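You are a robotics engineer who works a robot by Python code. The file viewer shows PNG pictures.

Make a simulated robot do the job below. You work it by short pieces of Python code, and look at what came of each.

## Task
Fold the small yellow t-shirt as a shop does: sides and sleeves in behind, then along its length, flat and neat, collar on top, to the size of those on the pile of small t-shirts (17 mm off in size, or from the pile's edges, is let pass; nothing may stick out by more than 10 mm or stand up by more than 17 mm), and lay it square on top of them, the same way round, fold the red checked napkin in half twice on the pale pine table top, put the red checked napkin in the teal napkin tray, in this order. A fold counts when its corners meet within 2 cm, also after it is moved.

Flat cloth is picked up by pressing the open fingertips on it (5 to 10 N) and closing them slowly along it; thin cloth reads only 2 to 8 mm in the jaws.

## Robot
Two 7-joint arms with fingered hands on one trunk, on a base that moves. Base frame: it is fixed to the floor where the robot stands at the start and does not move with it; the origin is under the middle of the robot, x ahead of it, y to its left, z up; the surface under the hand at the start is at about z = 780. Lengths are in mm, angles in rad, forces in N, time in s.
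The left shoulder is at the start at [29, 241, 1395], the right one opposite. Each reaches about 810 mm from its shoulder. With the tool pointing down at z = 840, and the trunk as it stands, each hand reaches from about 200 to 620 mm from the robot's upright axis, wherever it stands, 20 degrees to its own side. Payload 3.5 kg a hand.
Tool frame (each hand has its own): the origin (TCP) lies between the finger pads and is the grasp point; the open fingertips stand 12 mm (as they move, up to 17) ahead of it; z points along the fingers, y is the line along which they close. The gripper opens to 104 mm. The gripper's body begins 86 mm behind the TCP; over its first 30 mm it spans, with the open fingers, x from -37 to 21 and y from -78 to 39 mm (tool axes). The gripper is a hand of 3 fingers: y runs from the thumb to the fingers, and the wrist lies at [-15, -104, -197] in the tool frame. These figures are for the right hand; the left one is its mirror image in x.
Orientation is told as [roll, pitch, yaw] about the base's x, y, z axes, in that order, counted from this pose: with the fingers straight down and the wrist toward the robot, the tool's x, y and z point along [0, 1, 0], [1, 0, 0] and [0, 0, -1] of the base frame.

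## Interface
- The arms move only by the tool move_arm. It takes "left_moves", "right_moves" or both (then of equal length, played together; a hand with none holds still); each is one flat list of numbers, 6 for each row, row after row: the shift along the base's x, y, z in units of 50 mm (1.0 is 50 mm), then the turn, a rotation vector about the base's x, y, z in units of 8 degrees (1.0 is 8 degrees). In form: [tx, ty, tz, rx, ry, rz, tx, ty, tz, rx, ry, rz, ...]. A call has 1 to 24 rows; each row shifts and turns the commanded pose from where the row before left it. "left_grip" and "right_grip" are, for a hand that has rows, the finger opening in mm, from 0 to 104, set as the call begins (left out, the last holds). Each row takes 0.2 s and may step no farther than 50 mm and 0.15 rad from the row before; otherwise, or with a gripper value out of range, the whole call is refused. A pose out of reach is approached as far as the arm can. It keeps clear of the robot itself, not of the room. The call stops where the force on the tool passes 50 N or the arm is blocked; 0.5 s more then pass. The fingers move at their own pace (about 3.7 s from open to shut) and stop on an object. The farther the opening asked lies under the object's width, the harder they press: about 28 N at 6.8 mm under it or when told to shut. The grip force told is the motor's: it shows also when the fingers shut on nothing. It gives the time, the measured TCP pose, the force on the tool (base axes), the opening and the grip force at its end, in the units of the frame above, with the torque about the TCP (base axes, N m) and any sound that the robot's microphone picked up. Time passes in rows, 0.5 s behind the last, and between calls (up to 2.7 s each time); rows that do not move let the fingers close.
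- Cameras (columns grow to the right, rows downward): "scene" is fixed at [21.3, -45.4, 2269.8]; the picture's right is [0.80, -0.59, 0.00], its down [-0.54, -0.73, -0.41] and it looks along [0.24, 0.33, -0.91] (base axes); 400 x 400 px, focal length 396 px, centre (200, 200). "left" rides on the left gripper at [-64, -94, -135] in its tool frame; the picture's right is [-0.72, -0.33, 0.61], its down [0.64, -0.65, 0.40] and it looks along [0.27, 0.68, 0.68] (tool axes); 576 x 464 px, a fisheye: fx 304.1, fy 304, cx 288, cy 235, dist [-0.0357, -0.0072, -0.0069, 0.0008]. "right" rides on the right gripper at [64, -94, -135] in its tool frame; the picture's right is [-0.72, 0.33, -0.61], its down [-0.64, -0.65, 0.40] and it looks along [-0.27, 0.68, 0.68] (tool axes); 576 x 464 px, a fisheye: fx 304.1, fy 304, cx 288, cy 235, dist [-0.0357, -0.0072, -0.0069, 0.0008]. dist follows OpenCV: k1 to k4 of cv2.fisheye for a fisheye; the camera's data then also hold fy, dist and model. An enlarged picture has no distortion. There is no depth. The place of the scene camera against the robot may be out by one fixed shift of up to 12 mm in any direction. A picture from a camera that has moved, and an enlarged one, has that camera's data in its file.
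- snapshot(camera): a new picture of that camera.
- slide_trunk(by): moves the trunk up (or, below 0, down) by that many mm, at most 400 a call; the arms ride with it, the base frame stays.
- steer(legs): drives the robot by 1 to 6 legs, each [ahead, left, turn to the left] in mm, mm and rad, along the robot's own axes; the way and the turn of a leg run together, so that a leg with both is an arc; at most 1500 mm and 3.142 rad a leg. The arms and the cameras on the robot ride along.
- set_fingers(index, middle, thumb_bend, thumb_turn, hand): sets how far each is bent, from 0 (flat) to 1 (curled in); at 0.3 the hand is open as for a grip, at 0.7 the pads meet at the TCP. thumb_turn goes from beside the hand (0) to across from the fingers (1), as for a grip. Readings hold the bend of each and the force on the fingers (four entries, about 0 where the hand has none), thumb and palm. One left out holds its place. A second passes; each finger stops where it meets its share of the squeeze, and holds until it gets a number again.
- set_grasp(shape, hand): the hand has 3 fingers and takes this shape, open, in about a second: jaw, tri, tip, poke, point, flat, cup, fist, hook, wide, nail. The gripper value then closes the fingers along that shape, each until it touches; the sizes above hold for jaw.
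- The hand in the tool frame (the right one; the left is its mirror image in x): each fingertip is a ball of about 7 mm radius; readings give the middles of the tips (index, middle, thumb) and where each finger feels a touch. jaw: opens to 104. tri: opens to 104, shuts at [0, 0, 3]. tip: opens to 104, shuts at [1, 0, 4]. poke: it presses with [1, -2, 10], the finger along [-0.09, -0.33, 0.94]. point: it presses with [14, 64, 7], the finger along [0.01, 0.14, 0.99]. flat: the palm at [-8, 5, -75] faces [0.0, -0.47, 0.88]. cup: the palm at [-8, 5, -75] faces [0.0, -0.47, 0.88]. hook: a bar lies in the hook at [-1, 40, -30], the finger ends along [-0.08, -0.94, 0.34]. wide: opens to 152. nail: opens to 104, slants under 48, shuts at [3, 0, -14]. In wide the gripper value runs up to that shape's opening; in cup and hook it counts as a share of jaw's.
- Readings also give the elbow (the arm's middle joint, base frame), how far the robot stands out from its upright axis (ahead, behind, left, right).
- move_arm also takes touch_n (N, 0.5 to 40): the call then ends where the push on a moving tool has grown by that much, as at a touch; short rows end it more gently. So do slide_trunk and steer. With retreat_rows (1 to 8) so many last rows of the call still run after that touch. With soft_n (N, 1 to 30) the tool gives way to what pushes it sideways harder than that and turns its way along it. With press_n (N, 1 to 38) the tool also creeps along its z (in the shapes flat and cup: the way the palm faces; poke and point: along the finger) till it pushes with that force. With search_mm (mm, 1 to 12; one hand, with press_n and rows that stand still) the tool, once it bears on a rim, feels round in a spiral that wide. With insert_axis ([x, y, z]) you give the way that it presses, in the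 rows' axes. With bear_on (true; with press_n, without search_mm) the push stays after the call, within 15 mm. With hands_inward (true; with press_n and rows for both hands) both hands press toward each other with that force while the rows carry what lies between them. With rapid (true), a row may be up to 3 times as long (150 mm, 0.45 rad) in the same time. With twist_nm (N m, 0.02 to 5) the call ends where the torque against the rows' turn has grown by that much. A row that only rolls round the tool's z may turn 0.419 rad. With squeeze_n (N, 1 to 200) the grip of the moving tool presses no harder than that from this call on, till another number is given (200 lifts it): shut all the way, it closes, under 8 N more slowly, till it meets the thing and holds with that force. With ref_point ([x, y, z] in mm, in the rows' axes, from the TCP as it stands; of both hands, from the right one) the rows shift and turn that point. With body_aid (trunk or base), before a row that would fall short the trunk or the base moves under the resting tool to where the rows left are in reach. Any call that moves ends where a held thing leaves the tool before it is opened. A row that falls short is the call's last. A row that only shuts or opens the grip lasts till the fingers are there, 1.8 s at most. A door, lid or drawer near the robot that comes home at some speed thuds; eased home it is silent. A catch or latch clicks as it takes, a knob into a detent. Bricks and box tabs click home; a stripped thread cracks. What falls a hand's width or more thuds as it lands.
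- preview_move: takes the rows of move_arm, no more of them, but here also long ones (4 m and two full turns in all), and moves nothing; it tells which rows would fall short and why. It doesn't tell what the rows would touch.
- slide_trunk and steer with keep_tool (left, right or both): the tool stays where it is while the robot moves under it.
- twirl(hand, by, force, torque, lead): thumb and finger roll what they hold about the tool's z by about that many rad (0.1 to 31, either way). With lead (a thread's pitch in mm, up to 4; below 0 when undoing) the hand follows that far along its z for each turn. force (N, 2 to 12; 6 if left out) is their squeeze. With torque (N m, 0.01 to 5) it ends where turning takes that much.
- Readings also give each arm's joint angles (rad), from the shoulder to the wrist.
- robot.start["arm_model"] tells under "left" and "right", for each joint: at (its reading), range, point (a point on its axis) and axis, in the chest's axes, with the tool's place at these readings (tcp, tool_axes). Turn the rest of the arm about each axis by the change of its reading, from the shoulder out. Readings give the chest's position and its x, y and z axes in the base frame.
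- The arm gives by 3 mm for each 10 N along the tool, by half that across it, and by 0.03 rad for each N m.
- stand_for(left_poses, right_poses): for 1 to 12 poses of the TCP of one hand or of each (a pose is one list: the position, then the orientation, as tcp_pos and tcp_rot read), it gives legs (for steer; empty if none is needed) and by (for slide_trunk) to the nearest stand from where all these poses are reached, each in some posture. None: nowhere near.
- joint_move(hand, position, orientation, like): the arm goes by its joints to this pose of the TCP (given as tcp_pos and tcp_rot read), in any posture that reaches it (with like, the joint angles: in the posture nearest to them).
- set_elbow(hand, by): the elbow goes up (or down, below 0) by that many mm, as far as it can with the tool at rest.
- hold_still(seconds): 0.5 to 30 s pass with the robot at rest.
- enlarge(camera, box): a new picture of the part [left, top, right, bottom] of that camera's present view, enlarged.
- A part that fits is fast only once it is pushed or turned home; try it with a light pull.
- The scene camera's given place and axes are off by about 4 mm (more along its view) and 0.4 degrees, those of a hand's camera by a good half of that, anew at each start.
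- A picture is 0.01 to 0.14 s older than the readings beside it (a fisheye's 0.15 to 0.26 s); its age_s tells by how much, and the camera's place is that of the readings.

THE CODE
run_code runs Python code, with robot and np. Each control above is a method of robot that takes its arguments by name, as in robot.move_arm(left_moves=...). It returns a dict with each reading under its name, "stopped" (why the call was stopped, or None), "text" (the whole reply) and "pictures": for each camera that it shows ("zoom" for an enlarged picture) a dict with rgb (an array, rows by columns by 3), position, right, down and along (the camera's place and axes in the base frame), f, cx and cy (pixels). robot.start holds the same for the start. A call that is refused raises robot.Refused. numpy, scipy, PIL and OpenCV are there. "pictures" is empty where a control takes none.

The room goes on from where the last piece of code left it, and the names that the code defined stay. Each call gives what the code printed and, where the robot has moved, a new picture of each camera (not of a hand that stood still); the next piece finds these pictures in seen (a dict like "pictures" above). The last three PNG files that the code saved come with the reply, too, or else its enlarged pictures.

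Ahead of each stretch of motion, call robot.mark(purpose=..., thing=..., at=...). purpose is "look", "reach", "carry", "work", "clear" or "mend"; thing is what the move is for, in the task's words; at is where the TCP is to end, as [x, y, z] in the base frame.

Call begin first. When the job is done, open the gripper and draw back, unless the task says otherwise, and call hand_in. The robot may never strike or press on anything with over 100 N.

Request:
begin()

```text
The code runs in /workdir/runs/start0.
clock: 0.0
left_tcp_pos: [304.4, 338.0, 1023.0]
left_tcp_rot: [0.0, 0.0, 0.0]
left_contact_force: [0.0, 0.0, 0.0]
left_moment: [0.0, 0.0, 0.0]
left_gripper_width: 103.6
left_grip_force: 0.1
left_shape: jaw
left_bend: [0.3, 0.3, 0.3, 0.97]
left_finger forces: [0.0, 0.0, 0.0, 0.0, 0.0, 0.1]
left_fingertips: [[-6.2, 58.3, 2.3], [10.8, 59.7, 4.2], [0.4, -58.8, 2.4]]
left_joint angles: [-0.524, 0.723, 0.187, 2.382, 0.464, -1.162, 0.433]
left_elbow: [-63.0, 444.0, 1190.0]
right_tcp_pos: [340.3, 66.5, 1051.0]
right_tcp_rot: [-0.002, 0.0, 0.0]
right_contact_force: [0.0, 0.0, 0.0]
right_moment: [0.0, 0.0, 0.0]
right_gripper_width: 103.6
right_grip_force: 0.1
right_shape: jaw
right_bend: [0.3, 0.3, 0.3, 0.97]
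right_finger forces: [0.1, 0.0, 0.1, 0.0, 0.1, 0.1]
right_fingertips: [[6.1, 58.2, 2.4], [-10.6, 59.4, 3.9], [-0.2, -58.6, 2.0]]
right_joint angles: [1.271, 0.003, -1.815, 1.89, 0.585, -1.698, 1.946]
right_elbow: [313.0, -214.0, 1292.0]
trunk travel left (down, up): [-490.0, 264.0]
robot x, y, heading: [2.4, 0.5, -0.001]
stands out: [420.0, 240.0, 520.0, 300.0]
chest position: [9.2, 0.0, 1395.6]
chest axes: [[0.9997, 0.0, -0.0256], [0.0, 1.0, 0.0], [0.0256, 0.0, 0.9997]]
at 0 s; pictures: scene, right, left
```

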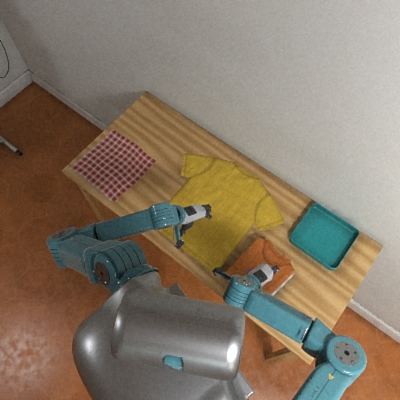

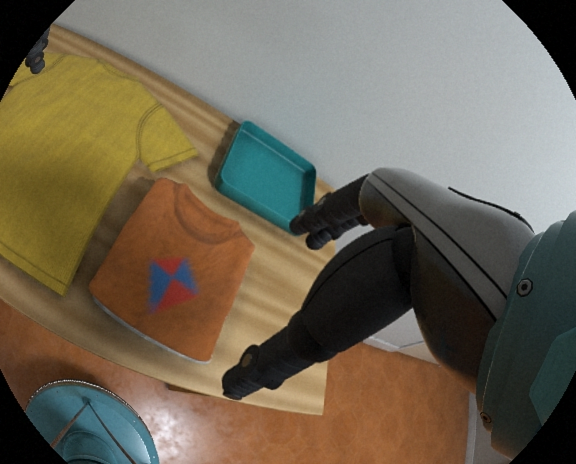

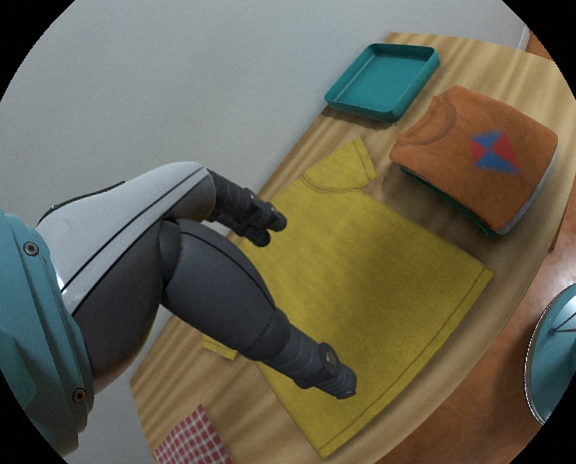

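```python
import numpy as np, cv2, os, json
from PIL import Image
print(robot.start.keys())
print(robot.start['pictures'].keys())
for k,v in robot.start['pictures'].items():
    print(k,{a:(b if a!='rgb' else b.shape) for a,b in v.items()})
print(json.dumps(robot.start['arm_model'],default=str))
z=robot.enlarge(camera='scene',box=[50,70,400,380])
print(z['text']); 
print({a:(b if a!='rgb' else b.shape) for a,b in z['pictures']['zoom'].items()})
z1=robot.enlarge(camera='scene',box=[150,140,310,300])
z2=robot.enlarge(camera='scene',box=[60,115,170,225])
```

```text
dict_keys(['stopped', 'text', 'clock', 'left_tcp_pos', 'left_tcp_rot', 'left_contact_force', 'left_moment', 'left_gripper_width', 'left_grip_force', 'left_shape', 'left_bend', 'left_finger forces', 'left_fingertips', 'left_joint angles', 'left_elbow', 'right_tcp_pos', 'right_tcp_rot', 'right_contact_force', 'right_moment', 'right_gripper_width', 'right_grip_force', 'right_shape', 'right_bend', 'right_finger forces', 'right_fingertips', 'right_joint angles', 'right_elbow', 'trunk travel left (down, up)', 'robot x, y, heading', 'stands out', 'chest position', 'chest axes', 'pictures', 'arm_model'])
dict_keys(['scene', 'right', 'left'])
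scene {'position': array([  21.3,  -45.4, 2269.8]), 'right': array([ 0.8042, -0.5944,  0.    ]), 'down': array([-0.5419, -0.7331, -0.411 ]), 'along': array([ 0.2443,  0.3305, -0.9116]), 'f': 396.2, 'cx': 200.0, 'cy': 200.0, 'age_s': 0.065, 'rgb': (400, 400, 3)}
right {'position': array([ 245.8,  131.3, 1185.5]), 'right': array([ 0.3249, -0.7195,  0.6138]), 'down': array([-0.6539, -0.6398, -0.4039]), 'along': array([ 0.6833, -0.2702, -0.6783]), 'f': 304.1, 'cx': 288.0, 'cy': 235.0, 'fy': 304.0, 'dist': array([-0.0357, -0.0072, -0.0069,  0.0008]), 'model': 'fisheye', 'age_s': 0.213, 'rgb': (464, 576, 3)}
left {'position': array([ 209.8,  272.9, 1158.5]), 'right': array([-0.3267, -0.7181, -0.6145]), 'down': array([-0.652 ,  0.6419, -0.4033]), 'along': array([ 0.6841,  0.2689, -0.678 ]), 'f': 304.1, 'cx': 288.0, 'cy': 235.0, 'fy': 304.0, 'dist': array([-0.0357, -0.0072, -0.0069,  0.0008]), 'model': 'fisheye', 'age_s': 0.229, 'rgb': (464, 576, 3)}
{"left": {"at": [-0.5236, 0.72169, 0.18692, 2.38307, 0.46391, -1.16239, 0.43197], "range": [[-1.15192, 2.96706], [-0.40143, 2.56563], [-2.56563, 2.56563], [0.03491, 2.51327], [-2.86234, 2.86234], [-2.00713, 2.00713], [-3.00197, 3.00197]], "point": [[20.0, 173.5, 0.0], [20.0, 240.5, 0.0], [-14.0, 300.3, -58.8], [-67.0, 443.8, -207.1], [24.8, 425.6, -209.5], [195.2, 353.0, -170.3], [229.4, 353.0, -213.4]], "axis": [[0.0, -1.0, 0.0], [0.866, 0.0, -0.5001], [0.3754, -0.6607, 0.65], [-0.1637, -0.7376, -0.6551], [-0.9, 0.3836, -0.207], [-0.3271, -0.9083, -0.2609], [-0.6219, -0.0009, 0.7831]], "slides": [false, false, false, false, false, false, false], "tcp": [304.6, 338.1, -364.9], "tool_axes": [[-0.0008, 1.0, 0.0005], [0.9997, 0.0008, 0.0254], [0.0254, 0.0006, -0.9997]]}, "right": {"at": [1.27077, 0.00384, -1.81462, 1.88967, 0.58434, -1.69873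, 1.94622], "range": [[-1.15192, 2.96706], [-0.40143, 2.56563], [-2.56563, 2.56563], [0.03491, 2.51327], [-2.86234, 2.86234], [-2.00713, 2.00713], [-3.00197, 3.00197]], "point": [[20.0, -173.5, 0.0], [20.0, -240.5, 0.0], [106.4, -240.9, -26.7], [306.2, -213.8, -95.8], [299.2, -123.0, -117.3], [230.4, 51.7, -141.4], [264.6, 51.6, -184.5]], "axis": [[0.0, -1.0, 0.0], [-0.2956, 0.0, -0.9553], [0.9553, -0.0039, -0.2956], [0.2877, 0.2414, 0.9268], [-0.3638, 0.9227, -0.1274], [0.7288, 0.3671, 0.5781], [0.6219, -0.0013, -0.7831]], "slides": [false, false, false, false, false, false, false], "tcp": [339.8, 66.5, -336.0], "tool_axes": [[0.0004, 1.0, -0.0014], [0.9997, -0.0003, 0.0253], [0.0253, -0.0014, -0.9997]]}}
1.14 times; it has an f, cx and cy of its own
{'position': array([  21.3,  -45.4, 2269.8]), 'right': array([ 0.8042, -0.5944,  0.    ]), 'down': array([-0.5419, -0.7331, -0.411 ]), 'along': array([ 0.2443,  0.3305, -0.9116]), 'f': 452.8, 'cx': 171.4, 'cy': 171.4, 'age_s': 0.065, 'rgb': (400, 400, 3)}
at 0 s; pictures: 002_zoom.png, 003_zoom.png, 004_zoom.png
```

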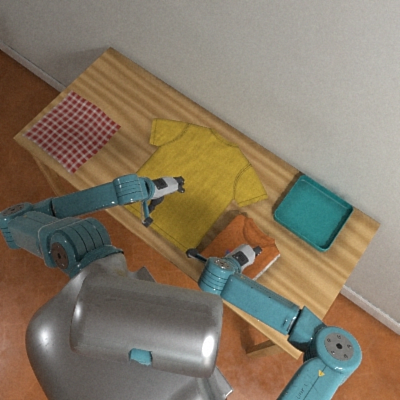

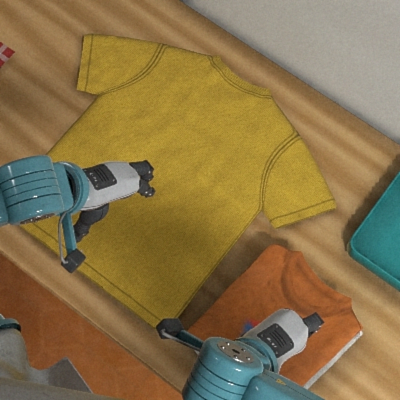

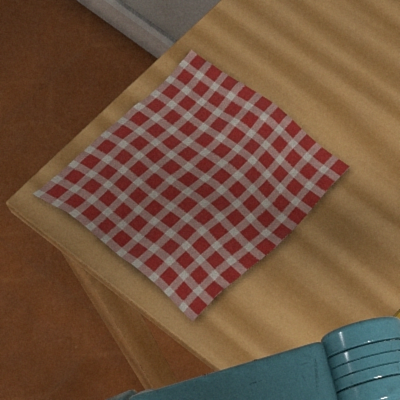

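```python
import numpy as np, cv2
from PIL import Image, ImageDraw
def proj(pic,P):
    P=np.asarray(P,float); d=P-pic['position']
    x=d@pic['right']; y=d@pic['down']; z=d@pic['along']
    if pic.get('model')=='fisheye':
        r=np.sqrt(x*x+y*y); th=np.arctan2(r,z); k=pic['dist']
        thd=th*(1+k[0]*th**2+k[1]*th**4+k[2]*th**6+k[3]*th**8)
        s=thd/np.maximum(r,1e-9)
        u=pic['f']*x*s+pic['cx']; v=pic['fy']*y*s+pic['cy']
        u=np.where(th<1.35,u,-1e4)
        return np.stack([u,v],-1)
    zz=np.where(z>1,z,1e-6)
    return np.stack([pic['f']*x/zz+pic['cx'],pic.get('fy',pic['f'])*y/zz+pic['cy']],-1)
def ray(pic,uv):
    u,v=uv
    x=(u-pic['cx'])/pic['f']; y=(v-pic['cy'])/pic.get('fy',pic['f'])
    if pic.get('model')=='fisheye':
        thd=np.hypot(x,y); k=pic['dist']; th=thd
        for _ in range(30):
            th=thd/(1+k[0]*th**2+k[1]*th**4+k[2]*th**6+k[3]*th**8)
        s=np.sin(th)/max(thd,1e-9)
        d=x*s*pic['right']+y*s*pic['down']+np.cos(th)*pic['along']
    else:
        d=x*pic['right']+y*pic['down']+pic['along']
    return d/np.linalg.norm(d)
def bp(pic,uv,z=780):
    d=ray(pic,uv); t=(z-pic['position'][2])/d[2]
    return pic['position']+t*d
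def tri(obs):
    A=np.zeros((3,3)); b=np.zeros(3)
    for pic,uv in obs:
        d=ray(pic,uv); M=np.eye(3)-np.outer(d,d); A+=M; b+=M@pic['position']
    p=np.linalg.solve(A,b)
    return p,[np.linalg.norm(np.cross(p-pic['position'],ray(pic,uv))) for pic,uv in obs]
def ortho(pic,xr,yr,z=780,s=1.0,grid=50,name=None,marks=None,raw=False):
    # picture up = +x, picture left = +y ; s px per mm
    H=int((xr[1]-xr[0])*s); W=int((yr[1]-yr[0])*s)
    X=xr[1]-(np.arange(H)+.5)/s; Y=yr[1]-(np.arange(W)+.5)/s
    P=np.stack([np.repeat(X[:,None],W,1),np.repeat(Y[None,:],H,0),np.full((H,W),z)],-1)
    uv=proj(pic,P).astype(np.float32)-0.5
    im=cv2.remap(np.ascontiguousarray(pic['rgb']),uv[...,0],uv[...,1],cv2.INTER_CUBIC)
    if raw: return im
    I=Image.fromarray(im); D=ImageDraw.Draw(I,'RGBA')
    if grid:
        for x in range(int(np.ceil(xr[0]/grid))*grid,int(xr[1])+1,grid):
            r=(xr[1]-x)*s; D.line([(0,r),(W,r)],fill=(255,255,255,60)); D.text((2,r-11),str(x),fill=(255,255,255,255))
        for y in range(int(np.ceil(yr[0]/grid))*grid,int(yr[1])+1,grid):
            c=(yr[1]-y)*s; D.line([(c,0),(c,H)],fill=(255,255,255,60)); D.text((c+2,2),str(y),fill=(255,255,255,255))
    if marks is not None:
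        for m in marks:
            c=(yr[1]-m[1])*s; r=(xr[1]-m[0])*s
            D.ellipse([c-3,r-3,c+3,r+3],outline=(0,0,255,255))
    if name: I.save(name)
    return I
S=robot.start['pictures']
ortho(S['scene'],(150,900),(-350,1100),s=0.8,grid=100,name='o_scene.png')
ortho(S['right'],(200,800),(-300,500),s=1.3,name='o_right.png')
ortho(S['left'],(200,800),(-100,700),s=1.3,name='o_left.png')
```

```text
at 0 s; pictures: o_scene.png, o_right.png, o_left.png
```

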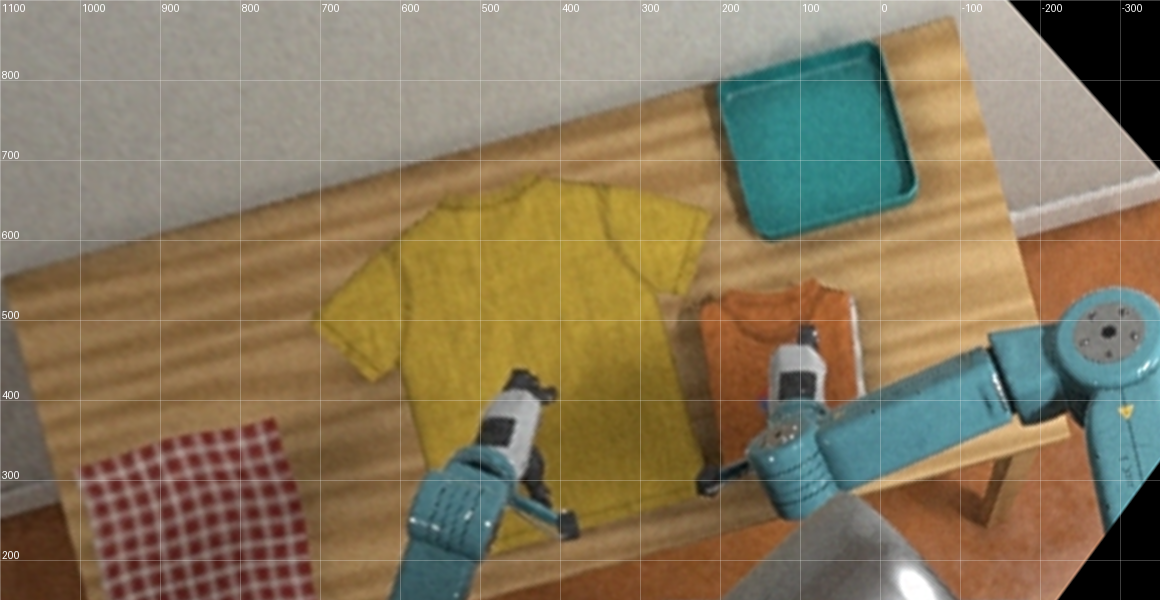

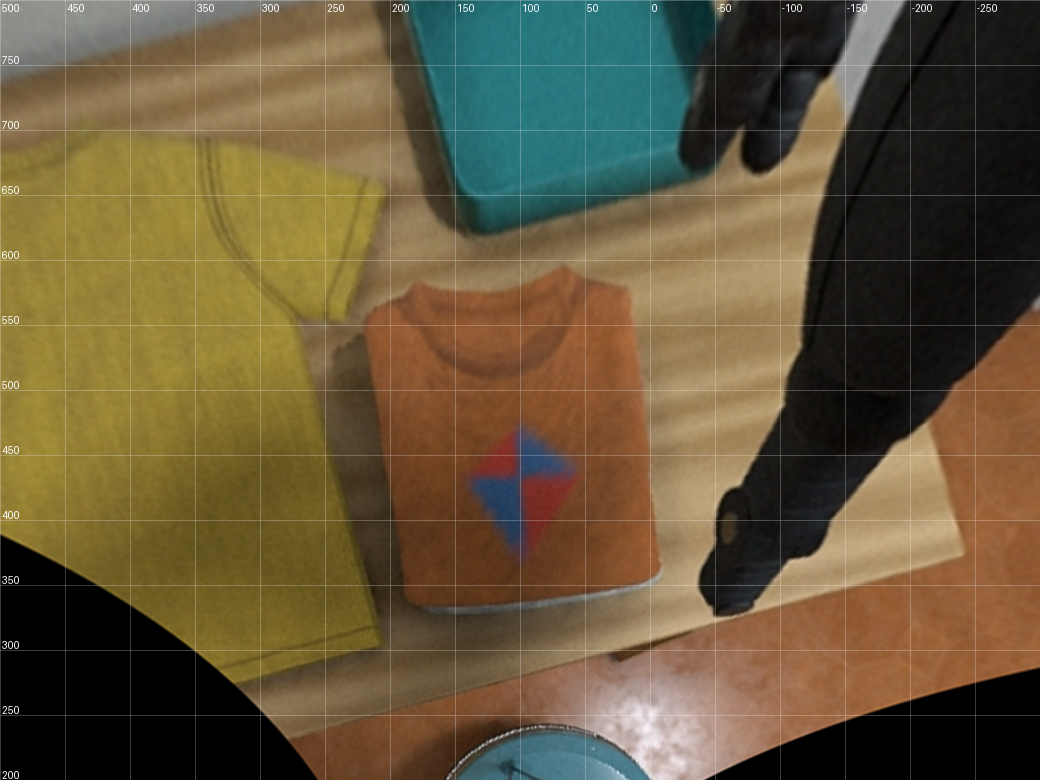

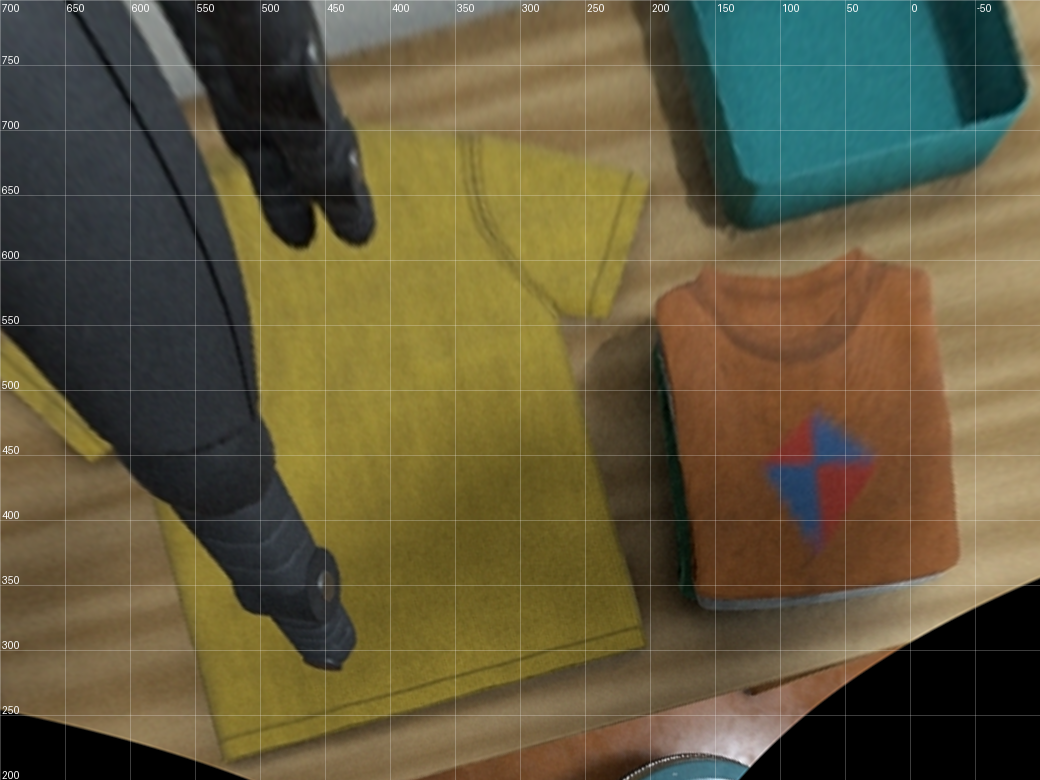

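```python
zr=robot.enlarge(camera='right',box=[70,160,280,370])['pictures']['zoom']
zl=robot.enlarge(camera='left',box=[375,65,575,265])['pictures']['zoom']
zs=robot.enlarge(camera='scene',box=[215,222,305,312])['pictures']['zoom']
for z in (zr,zl,zs): print({a:(b if a!='rgb' else b.shape) for a,b in z.items()})
def show(pic,name,s=2,pts=None):
    I=Image.fromarray(pic['rgb']); I=I.resize((I.width*s,I.height*s),Image.LANCZOS)
    D=ImageDraw.Draw(I)
    if pts is not None:
        for p in proj(pic,np.array(pts,float)):
            D.ellipse([p[0]*s-3,p[1]*s-3,p[0]*s+3,p[1]*s+3],outline=(0,0,255))
    I.save(name)
show(zr,'a.png');show(zl,'b.png');show(zs,'c.png')
```

```text
{'position': array([ 245.8,  131.3, 1185.5]), 'right': array([ 0.3249, -0.7195,  0.6138]), 'down': array([-0.6539, -0.6398, -0.4039]), 'along': array([ 0.6833, -0.2702, -0.6783]), 'f': 583.3, 'cx': 591.3, 'cy': 198.1, 'age_s': 0.213, 'rgb': (576, 576, 3)}
{'position': array([ 209.8,  272.9, 1158.5]), 'right': array([-0.3267, -0.7181, -0.6145]), 'down': array([-0.652 ,  0.6419, -0.4033]), 'along': array([ 0.6841,  0.2689, -0.678 ]), 'f': 249.8, 'cx': 40.1, 'cy': 535.5, 'age_s': 0.229, 'rgb': (576, 576, 3)}
{'position': array([  21.3,  -45.4, 2269.8]), 'right': array([ 0.8042, -0.5944,  0.    ]), 'down': array([-0.5419, -0.7331, -0.411 ]), 'along': array([ 0.2443,  0.3305, -0.9116]), 'f': 1760.9, 'cx': -66.7, 'cy': -97.8, 'age_s': 0.065, 'rgb': (400, 400, 3)}
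at 0 s; pictures: a.png, b.png, c.png
```

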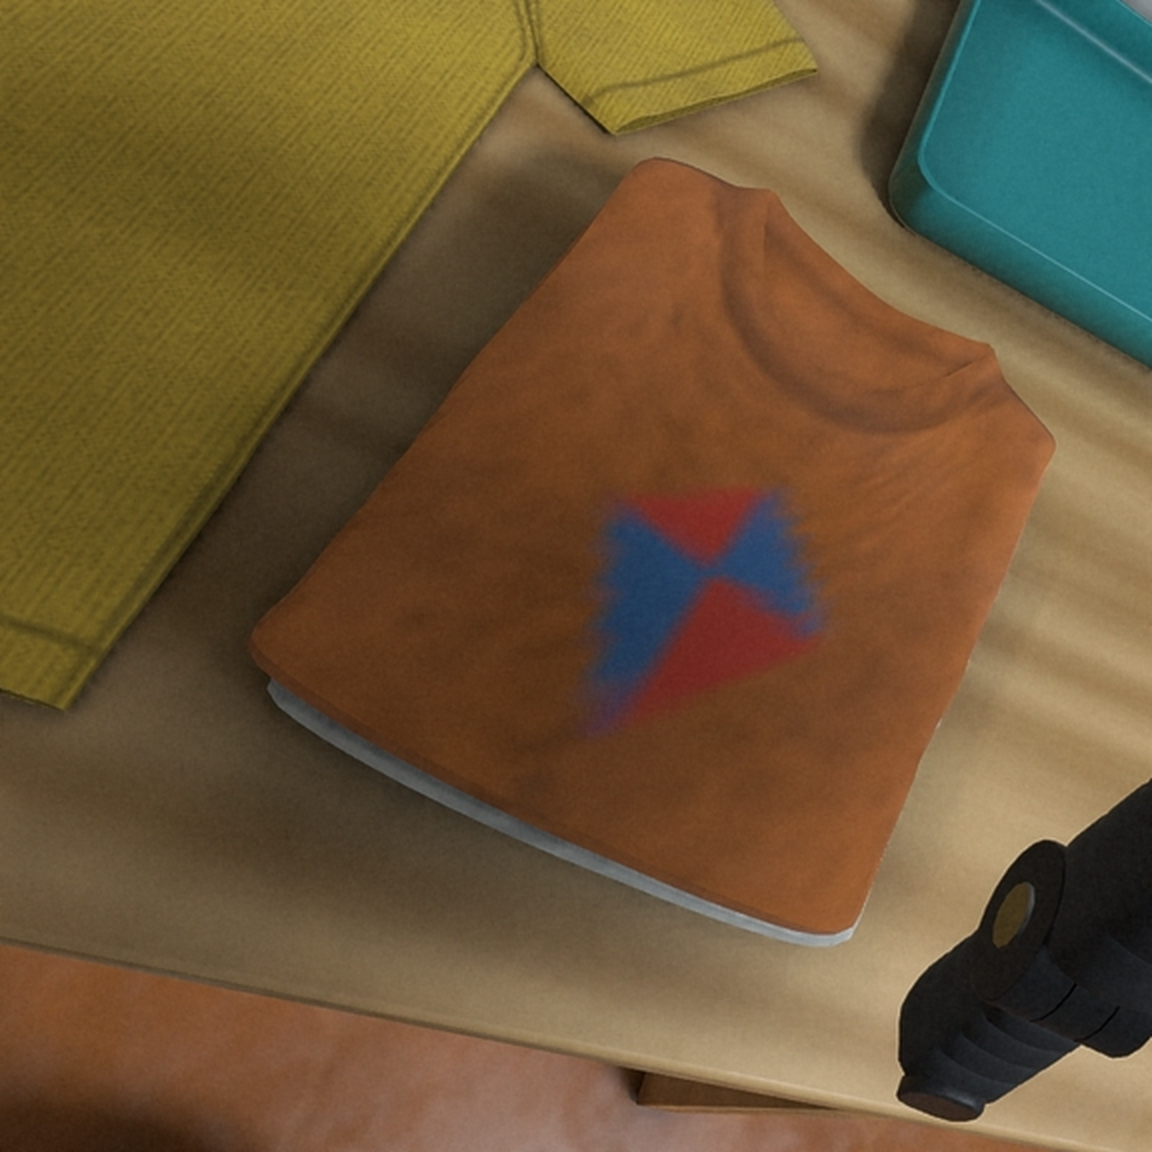

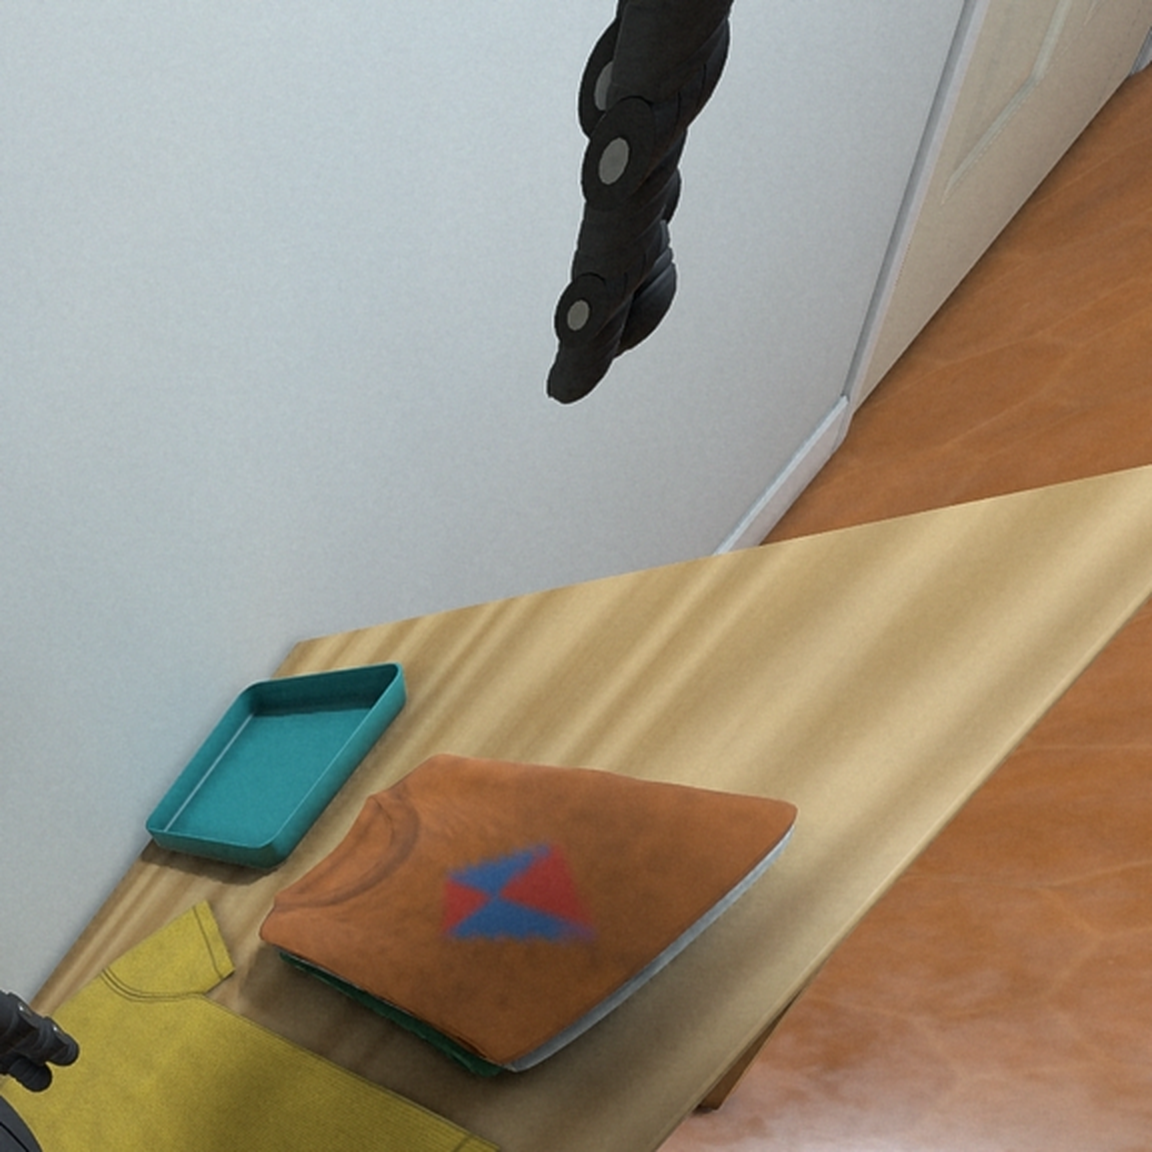

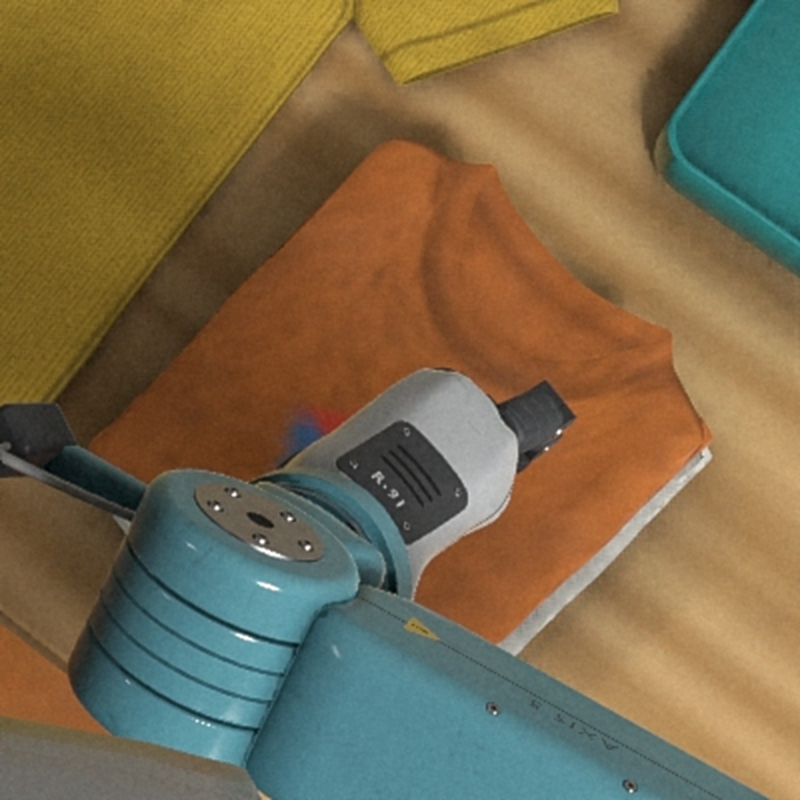

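```python
def T(a,b,c=None):
    o=[(zr,np.array(a)/2),(zl,np.array(b)/2)]
    p,e=tri(o); s=''
    if c is not None: s=bp(zs,np.array(c)/2,p[2]).round(1)
    return p.round(1),np.round(e,1),s
print('kite',T((710,570),(497,895)))
print('collarL',T((770,190),(275,897),(495,165)))
print('collarR',T((990,345),(368,797),(670,330)))
print('sleeve top',T((817,70),(205,900),(618,12)))
print('sleeve bot',T((614,133),(234,972),(403,83)))
print('armpit',T((538,65),(207,993),(355,22)))
```

```text
kite (array([403.1, 105.5, 843. ]), array([0.3, 0.3]), '')
collarL (array([541.7, 173.5, 829.2]), array([0.1, 0.1]), array([523.3, 180.2, 829.2]))
collarR (array([549.5,  74.7, 835. ]), array([0.6, 0.6]), array([532.9,  80.7, 835. ]))
sleeve top (array([650.7, 202.7, 786.2]), array([1.6, 1.6]), array([630. , 209. , 786.2]))
sleeve bot (array([554.8, 234.6, 777.8]), array([0.3, 0.3]), array([533.2, 242.2, 777.8]))
armpit (array([547.7, 266.6, 789. ]), array([0.8, 0.8]), array([530.7, 275. , 789. ]))
at 0 s; pictures: none, as the robot has not moved
```

```python
ortho(zr,(280,600),(-30,260),z=833,s=3,grid=20,name='a.png')
ortho(zl,(280,600),(-30,260),z=833,s=3,grid=20,name='b.png')
def sc(pic):
    p=dict(pic); p['position']=pic['position']+np.array([19,-7,0.]); return p
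z1=robot.enlarge(camera='scene',box=[150,140,300,290])['pictures']['zoom']
ortho(sc(z1),(180,740),(160,740),z=783,s=1.8,grid=50,name='c.png')
```

```text
at 0 s; pictures: a.png, b.png, c.png
```

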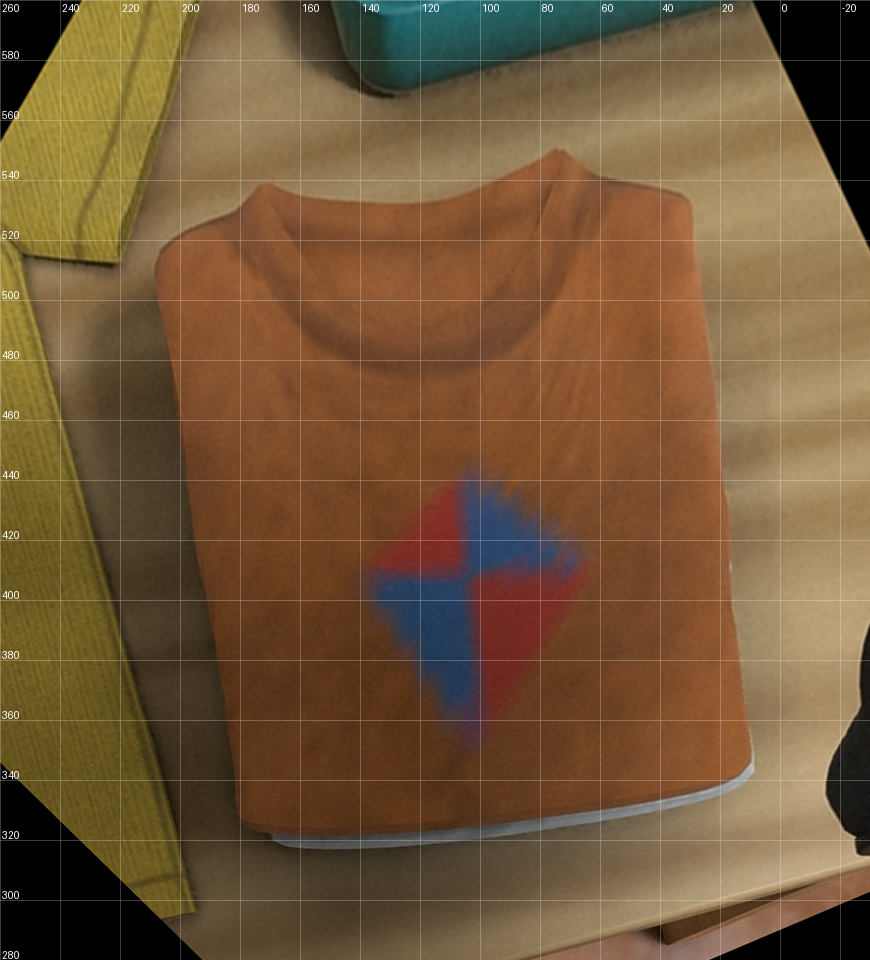

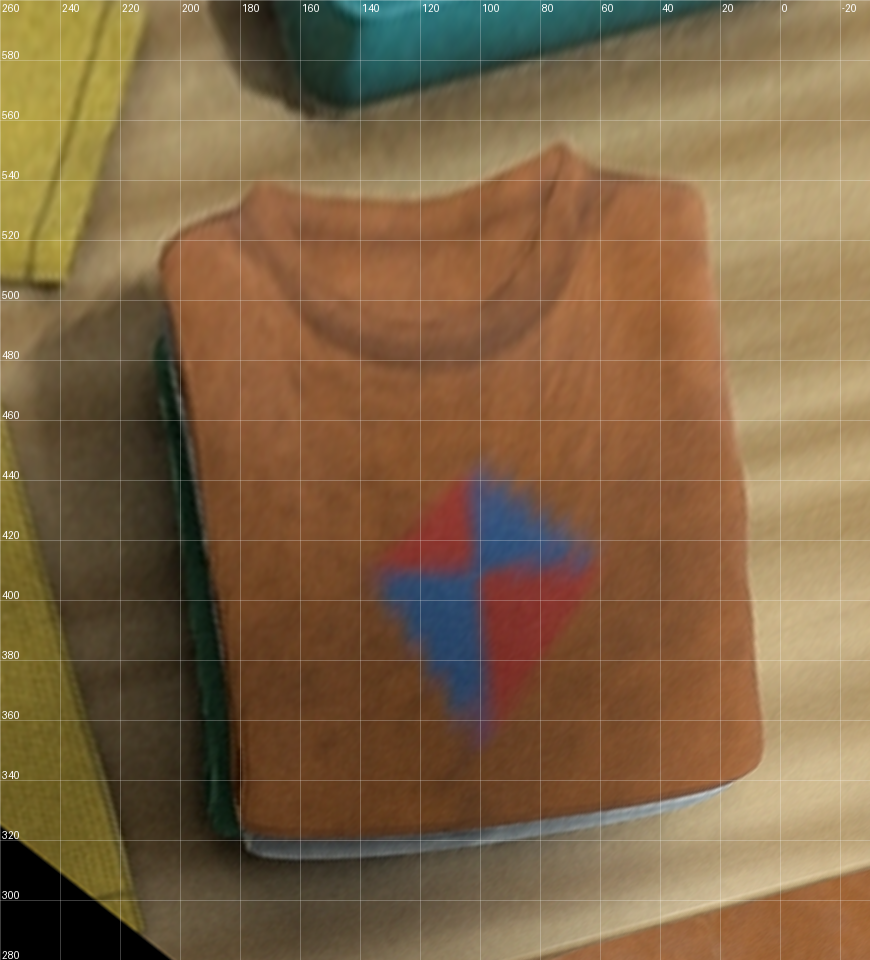

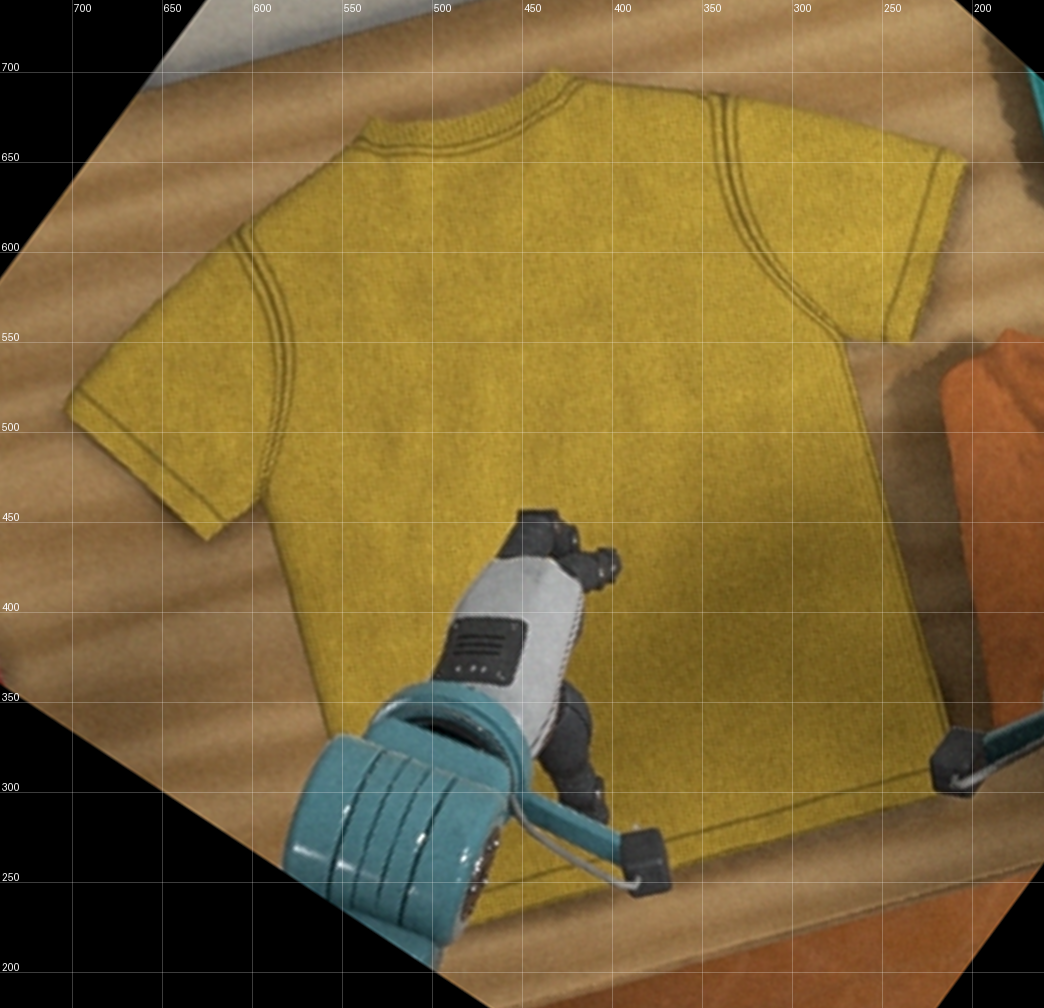

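```python
from scipy.spatial.transform import Rotation as Rot
TH=np.radians(15.1); O=np.array([258,367.5,0]); EU=np.array([np.cos(TH),np.sin(TH),0]); EV=np.array([-np.sin(TH),np.cos(TH),0]); EZ=np.array([0,0,1.])
def W(u,v,z): return O+u*EU+v*EV+z*EZ
def UV(p): d=np.asarray(p,float)[:2]-O[:2]; return np.array([d@EU[:2],d@EV[:2]])
def pose(p,r): return [float(a) for a in p]+[float(a) for a in r]
for name,l,r in [
 ('right fold',[pose(W(25,-150,792),[0,0,TH-1.57]),pose(W(25,-28,800),[0,0,TH-1.57])],[pose(W(310,-240,792),[0,0,TH+1.2]),pose(W(310,62,800),[0,0,TH+1.57])]),
 ('shoulders',[pose(W(410,65,792),[0,0,TH]),pose(W(10,65,810),[0,0,TH])],[pose(W(410,-65,792),[0,0,TH]),pose(W(10,-65,810),[0,0,TH])]),
]:
    x=robot.stand_for(left_poses=l,right_poses=r); print(name,x['text'] if isinstance(x,dict) else x)
a=robot.enlarge(camera='right',box=[0,300,200,464])
b=robot.enlarge(camera='left',box=[420,230,576,464])
c=robot.enlarge(camera='scene',box=[30,200,330,400])
```

```text
right fold legs: [[75.0, 300.0, 0.0], [0.0, 0.0, 0.524]]
by: -100.0
shoulders legs: None
by: None
at 0 s; pictures: scene, 011_zoom.png, 012_zoom.png, 013_zoom.png
```

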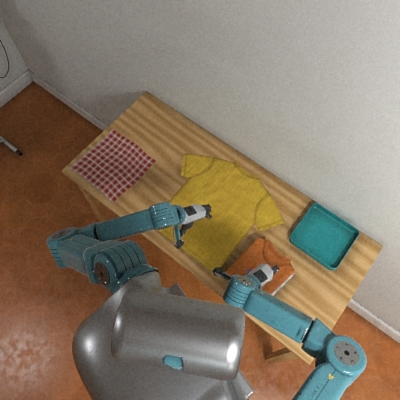

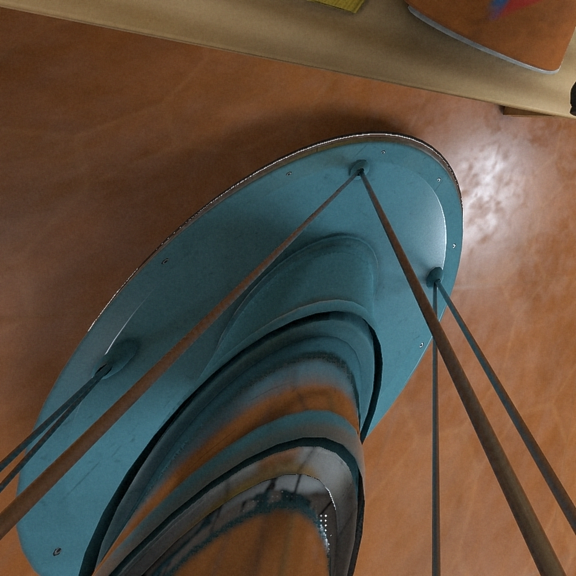

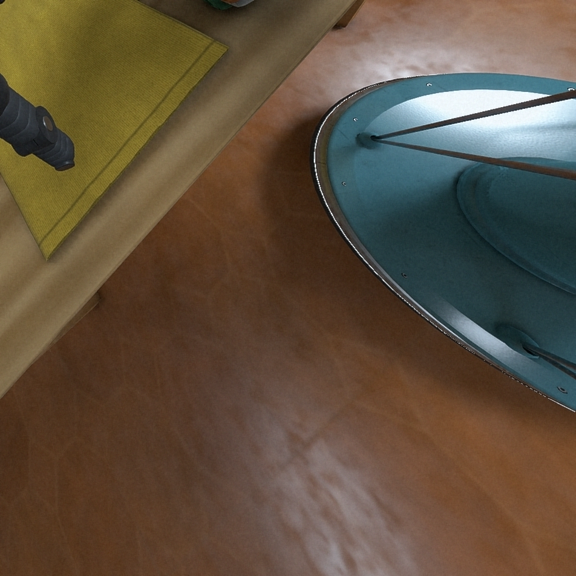

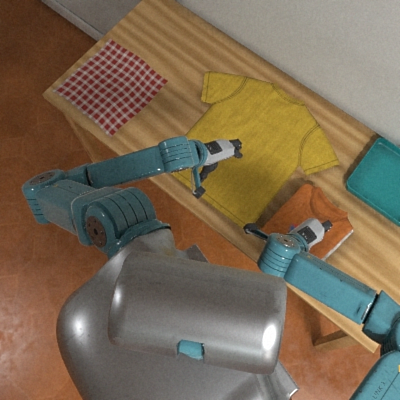

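```python
za=a['pictures']['zoom']; zb=b['pictures']['zoom']
print(za['rgb'].shape,zb['rgb'].shape)
A,e=tri([(za,(360,168)),(zb,(368,140))]); print(A,e)
B,e=tri([(za,(105,370)),(zb,(530,348))]); print(B,e)
def plane(pic,p,q): n=np.cross(ray(pic,p),ray(pic,q)); return n/np.linalg.norm(n)
# rods from anchor A
for ra in [((360,168),(0,530)),((360,168),(560,570))]:
  for rb in [((368,140),(576,95)),((368,140),(576,170))]:
    d=np.cross(plane(za,*ra),plane(zb,*rb)); d/=d[2]
    print(ra,rb,(A+d*(780-A[2])).round(0),(A+d*(1100-A[2])).round(0))
print(bp(za,(400,135),A[2]-20),bp(za,(160,250),A[2]-20))
AM=robot.start['arm_model']
def fk(hand,q):
    m=AM[hand]; R=np.eye(3); t=np.zeros(3); pts=[]; axs=[]
    for i in range(7):
        p=np.array(m['point'][i]); ax=np.array(m['axis'][i]); ax=ax/np.linalg.norm(ax)
        pts.append(R@p+t); axs.append(R@ax)
        Ri=Rot.from_rotvec(ax*(q[i]-m['at'][i])).as_matrix()
        t=R@(p-Ri@p)+t; R=R@Ri
    return R@np.array(m['tcp'])+t, R@np.array(m['tool_axes']).T, np.array(pts), np.array(axs)
for h in ('left','right'):
    p,R,pts,axs=fk(h,AM[h]['at']); print(h,np.linalg.norm(np.diff(pts,axis=0),axis=1).round(1), np.linalg.norm(pts[3]-pts[1]),np.linalg.norm(pts[5]-pts[3]), (R.T@(pts[5]-p)).round(0),(R.T@(pts[6]-p)).round(0),(R.T@axs[6]).round(2))
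x=robot.preview_move(left_moves=[6,1,-4.5,0,0,0]); print(x['text'])
x=robot.preview_move(left_moves=[8,0,-4.5,0,0,0]); print(x['text'])
```

```text
(576, 576, 3) (576, 576, 3)
[166.71265982  78.02018614 291.56147856] [np.float64(1.2166556827376904), np.float64(1.2166556827376898)]
[-63.23185722 162.63076766 331.3216707 ] [np.float64(1.147492312646278), np.float64(1.147492312646338)]
((360, 168), (0, 530)) ((368, 140), (576, 95)) [175. 112. 780.] [ 181.  135. 1100.]
((360, 168), (0, 530)) ((368, 140), (576, 170)) [135. 118. 780.] [ 114.  145. 1100.]
((360, 168), (560, 570)) ((368, 140), (576, 95)) [147. -21. 780.] [ 133.  -87. 1100.]
((360, 168), (560, 570)) ((368, 140), (576, 170)) [334. 362. 780.] [ 443.  549. 1100.]
[231.91593602  56.25639979 271.56147856] [ 13.44187993 223.51409951 271.56147856]
left [ 67.   90.5 213.1  93.6 189.3  55. ] 302.96914034270884 279.9066272884585 [  15. -104. -197.] [  15.  -71. -153.] [-0.  -0.6 -0.8]
right [ 67.   90.4 213.1  93.6 189.3  55. ] 302.9867488851616 279.8486197929159 [ -15. -104. -197.] [ -15.  -71. -153.] [0.  0.6 0.8]
left hand would fall short: row 1 (row 1: the arm is stretched; short by 56.0 mm and 0.0 rad; the last pose is in reach with the trunk moved by -150.0 mm; with body_aid the robot looks for a place from which the rows are in reach)
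left fingertips at the last pose, as now bent (base frame): [[662.0, 382.0, 795.0], [663.0, 399.0, 794.0], [545.0, 388.0, 796.0]]
left hand would fall short: row 1 (row 1: the arm is stretched; short by 126.0 mm and 0.0 rad; the last pose is in reach with the trunk moved by -300.0 mm; with body_aid the robot looks for a place from which the rows are in reach)
left fingertips at the last pose, as now bent (base frame): [[762.0, 332.0, 795.0], [763.0, 349.0, 794.0], [645.0, 338.0, 796.0]]
at 0 s; pictures: scene
```

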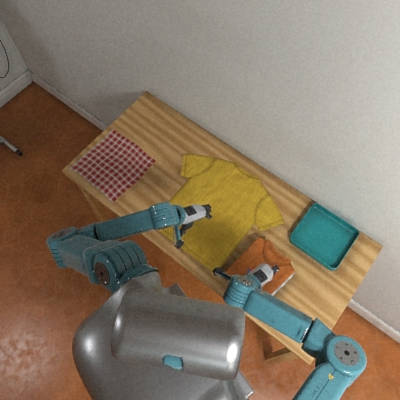

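```python
R0=np.array([[0,1,0],[1,0,0],[0,0,-1.]]).T
def Rrpy(r): return Rot.from_euler('xyz',r).as_matrix()@R0
def rpy(R): return Rot.from_matrix(R@R0.T).as_euler('xyz')
def Rz(a): return Rot.from_rotvec([0,0,a]).as_matrix()
def Rax(ax,a): return Rot.from_rotvec(np.asarray(ax,float)*a).as_matrix()
rad=np.radians
def Rtool(yaw_deg,tilt_left_deg=0,tilt_fwd_deg=0):
    # yaw in the shirt frame; body of the hand leaning to the left / forward
    return Rax(EV,rad(tilt_fwd_deg))@Rax(EU,-rad(tilt_left_deg))@Rz(TH+rad(yaw_deg))@R0
from scipy.optimize import least_squares
CH_R=np.array(robot.start['chest axes']).T
def chest(stand):
    u,v,h,dz=stand; Rr=Rz(TH+rad(h)); return W(u,v,1395.6+dz)+Rr@np.array([6.8,0,0]), Rr@CH_R
def ik(hand,stand,p,R,q0):
    c,C=chest(stand); pl=C.T@(p-c); Rl=C.T@R
    rg=np.array(AM[hand]['range']); lo=rg[:,0]+.03; hi=rg[:,1]-.03; q0=np.clip(q0,lo+1e-3,hi-1e-3)
    def f(q):
        t,Rq,pts,_=fk(hand,q)
        return np.r_[t-pl,200*Rot.from_matrix(Rq@Rl.T).as_rotvec(),1.0*(q-q0)]
    s=least_squares(f,q0,bounds=(lo,hi),max_nfev=60)
    t,Rq,pts,_=fk(hand,s.x)
    return s.x,np.linalg.norm(s.fun[:6]),pts@C.T+c
def wrist(hand,p,R): return p+R@np.array([15 if hand=='left' else -15,-104,-197.])
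def shoulder(hand,stand):
    c,C=chest(stand); return c+C@np.array([20,240.5 if hand=='left' else -240.5,0])
def fold_keys(u,v0,vf,yaw,tilt,z0=793,z1=805):
    L=abs(v0-vf); s=np.sign(vf-v0)
    return [(W(u,v0,z0),Rtool(yaw)),(W(u,vf,z0+.85*L),Rtool(yaw,s*tilt*.5)),(W(u,2*vf-v0,z1),Rtool(yaw,s*tilt))]
opts={
 'R-II':{'left':fold_keys(326,-222,-89,-76,30),'right':fold_keys(24,-138,-89,55,40)},
 'R-I':{'right':fold_keys(326,-222,-89,85,45),'left':fold_keys(24,-138,-89,-115,28)},
 'L-mI':{'left':fold_keys(326,222,89,-85,45),'right':fold_keys(24,138,89,115,28)},
 'L-mII':{'right':fold_keys(326,222,89,76,30),'left':fold_keys(24,138,89,-55,40)}}
for n,o in opts.items():
    best=[]
    for h in range(-50,51,10):
      for v in range(-250,251,25):
        for dz in (-200,):
            st=(-260,v,h,dz); ds=[]; cl=[]
            for hand in o:
                for p,R in o[hand]:
                    w=wrist(hand,p,R); ds.append(np.linalg.norm(w-shoulder(hand,st))); cl.append(np.linalg.norm((w-W(st[0],st[1],0))[:2]))
            best.append((max(ds),min(ds),min(cl),st))
    best.sort(key=lambda t:t[0]); print(n)
    for b_ in best[:6]: print('   ',np.round(b_[:3]),b_[3])
```

```text
R-II
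    [491. 397. 240.] (-260, -25, -50, -200)
    [495. 401. 237.] (-260, 0, -50, -200)
    [502. 395. 244.] (-260, -50, -50, -200)
    [504. 421. 239.] (-260, -75, -40, -200)
    [507. 422. 244.] (-260, -50, -40, -200)
    [508. 406. 237.] (-260, 25, -50, -200)
R-I
    [558. 435. 342.] (-260, -50, 40, -200)
    [565. 430. 342.] (-260, -25, 40, -200)
    [568. 457. 342.] (-260, 25, 30, -200)
    [570. 461. 344.] (-260, 0, 30, -200)
    [571. 408. 342.] (-260, -75, 50, -200)
    [573. 415. 345.] (-260, -100, 50, -200)
L-mI
    [558. 435. 342.] (-260, 50, -40, -200)
    [565. 430. 342.] (-260, 25, -40, -200)
    [568. 457. 342.] (-260, -25, -30, -200)
    [570. 461. 344.] (-260, 0, -30, -200)
    [571. 408. 342.] (-260, 75, -50, -200)
    [573. 415. 345.] (-260, 100, -50, -200)
L-mII
    [491. 397. 240.] (-260, 25, 50, -200)
    [495. 401. 237.] (-260, 0, 50, -200)
    [502. 395. 244.] (-260, 50, 50, -200)
    [504. 421. 239.] (-260, 75, 40, -200)
    [507. 422. 244.] (-260, 50, 40, -200)
    [508. 406. 237.] (-260, -25, 50, -200)
at 0 s; pictures: none, as the robot has not moved
```

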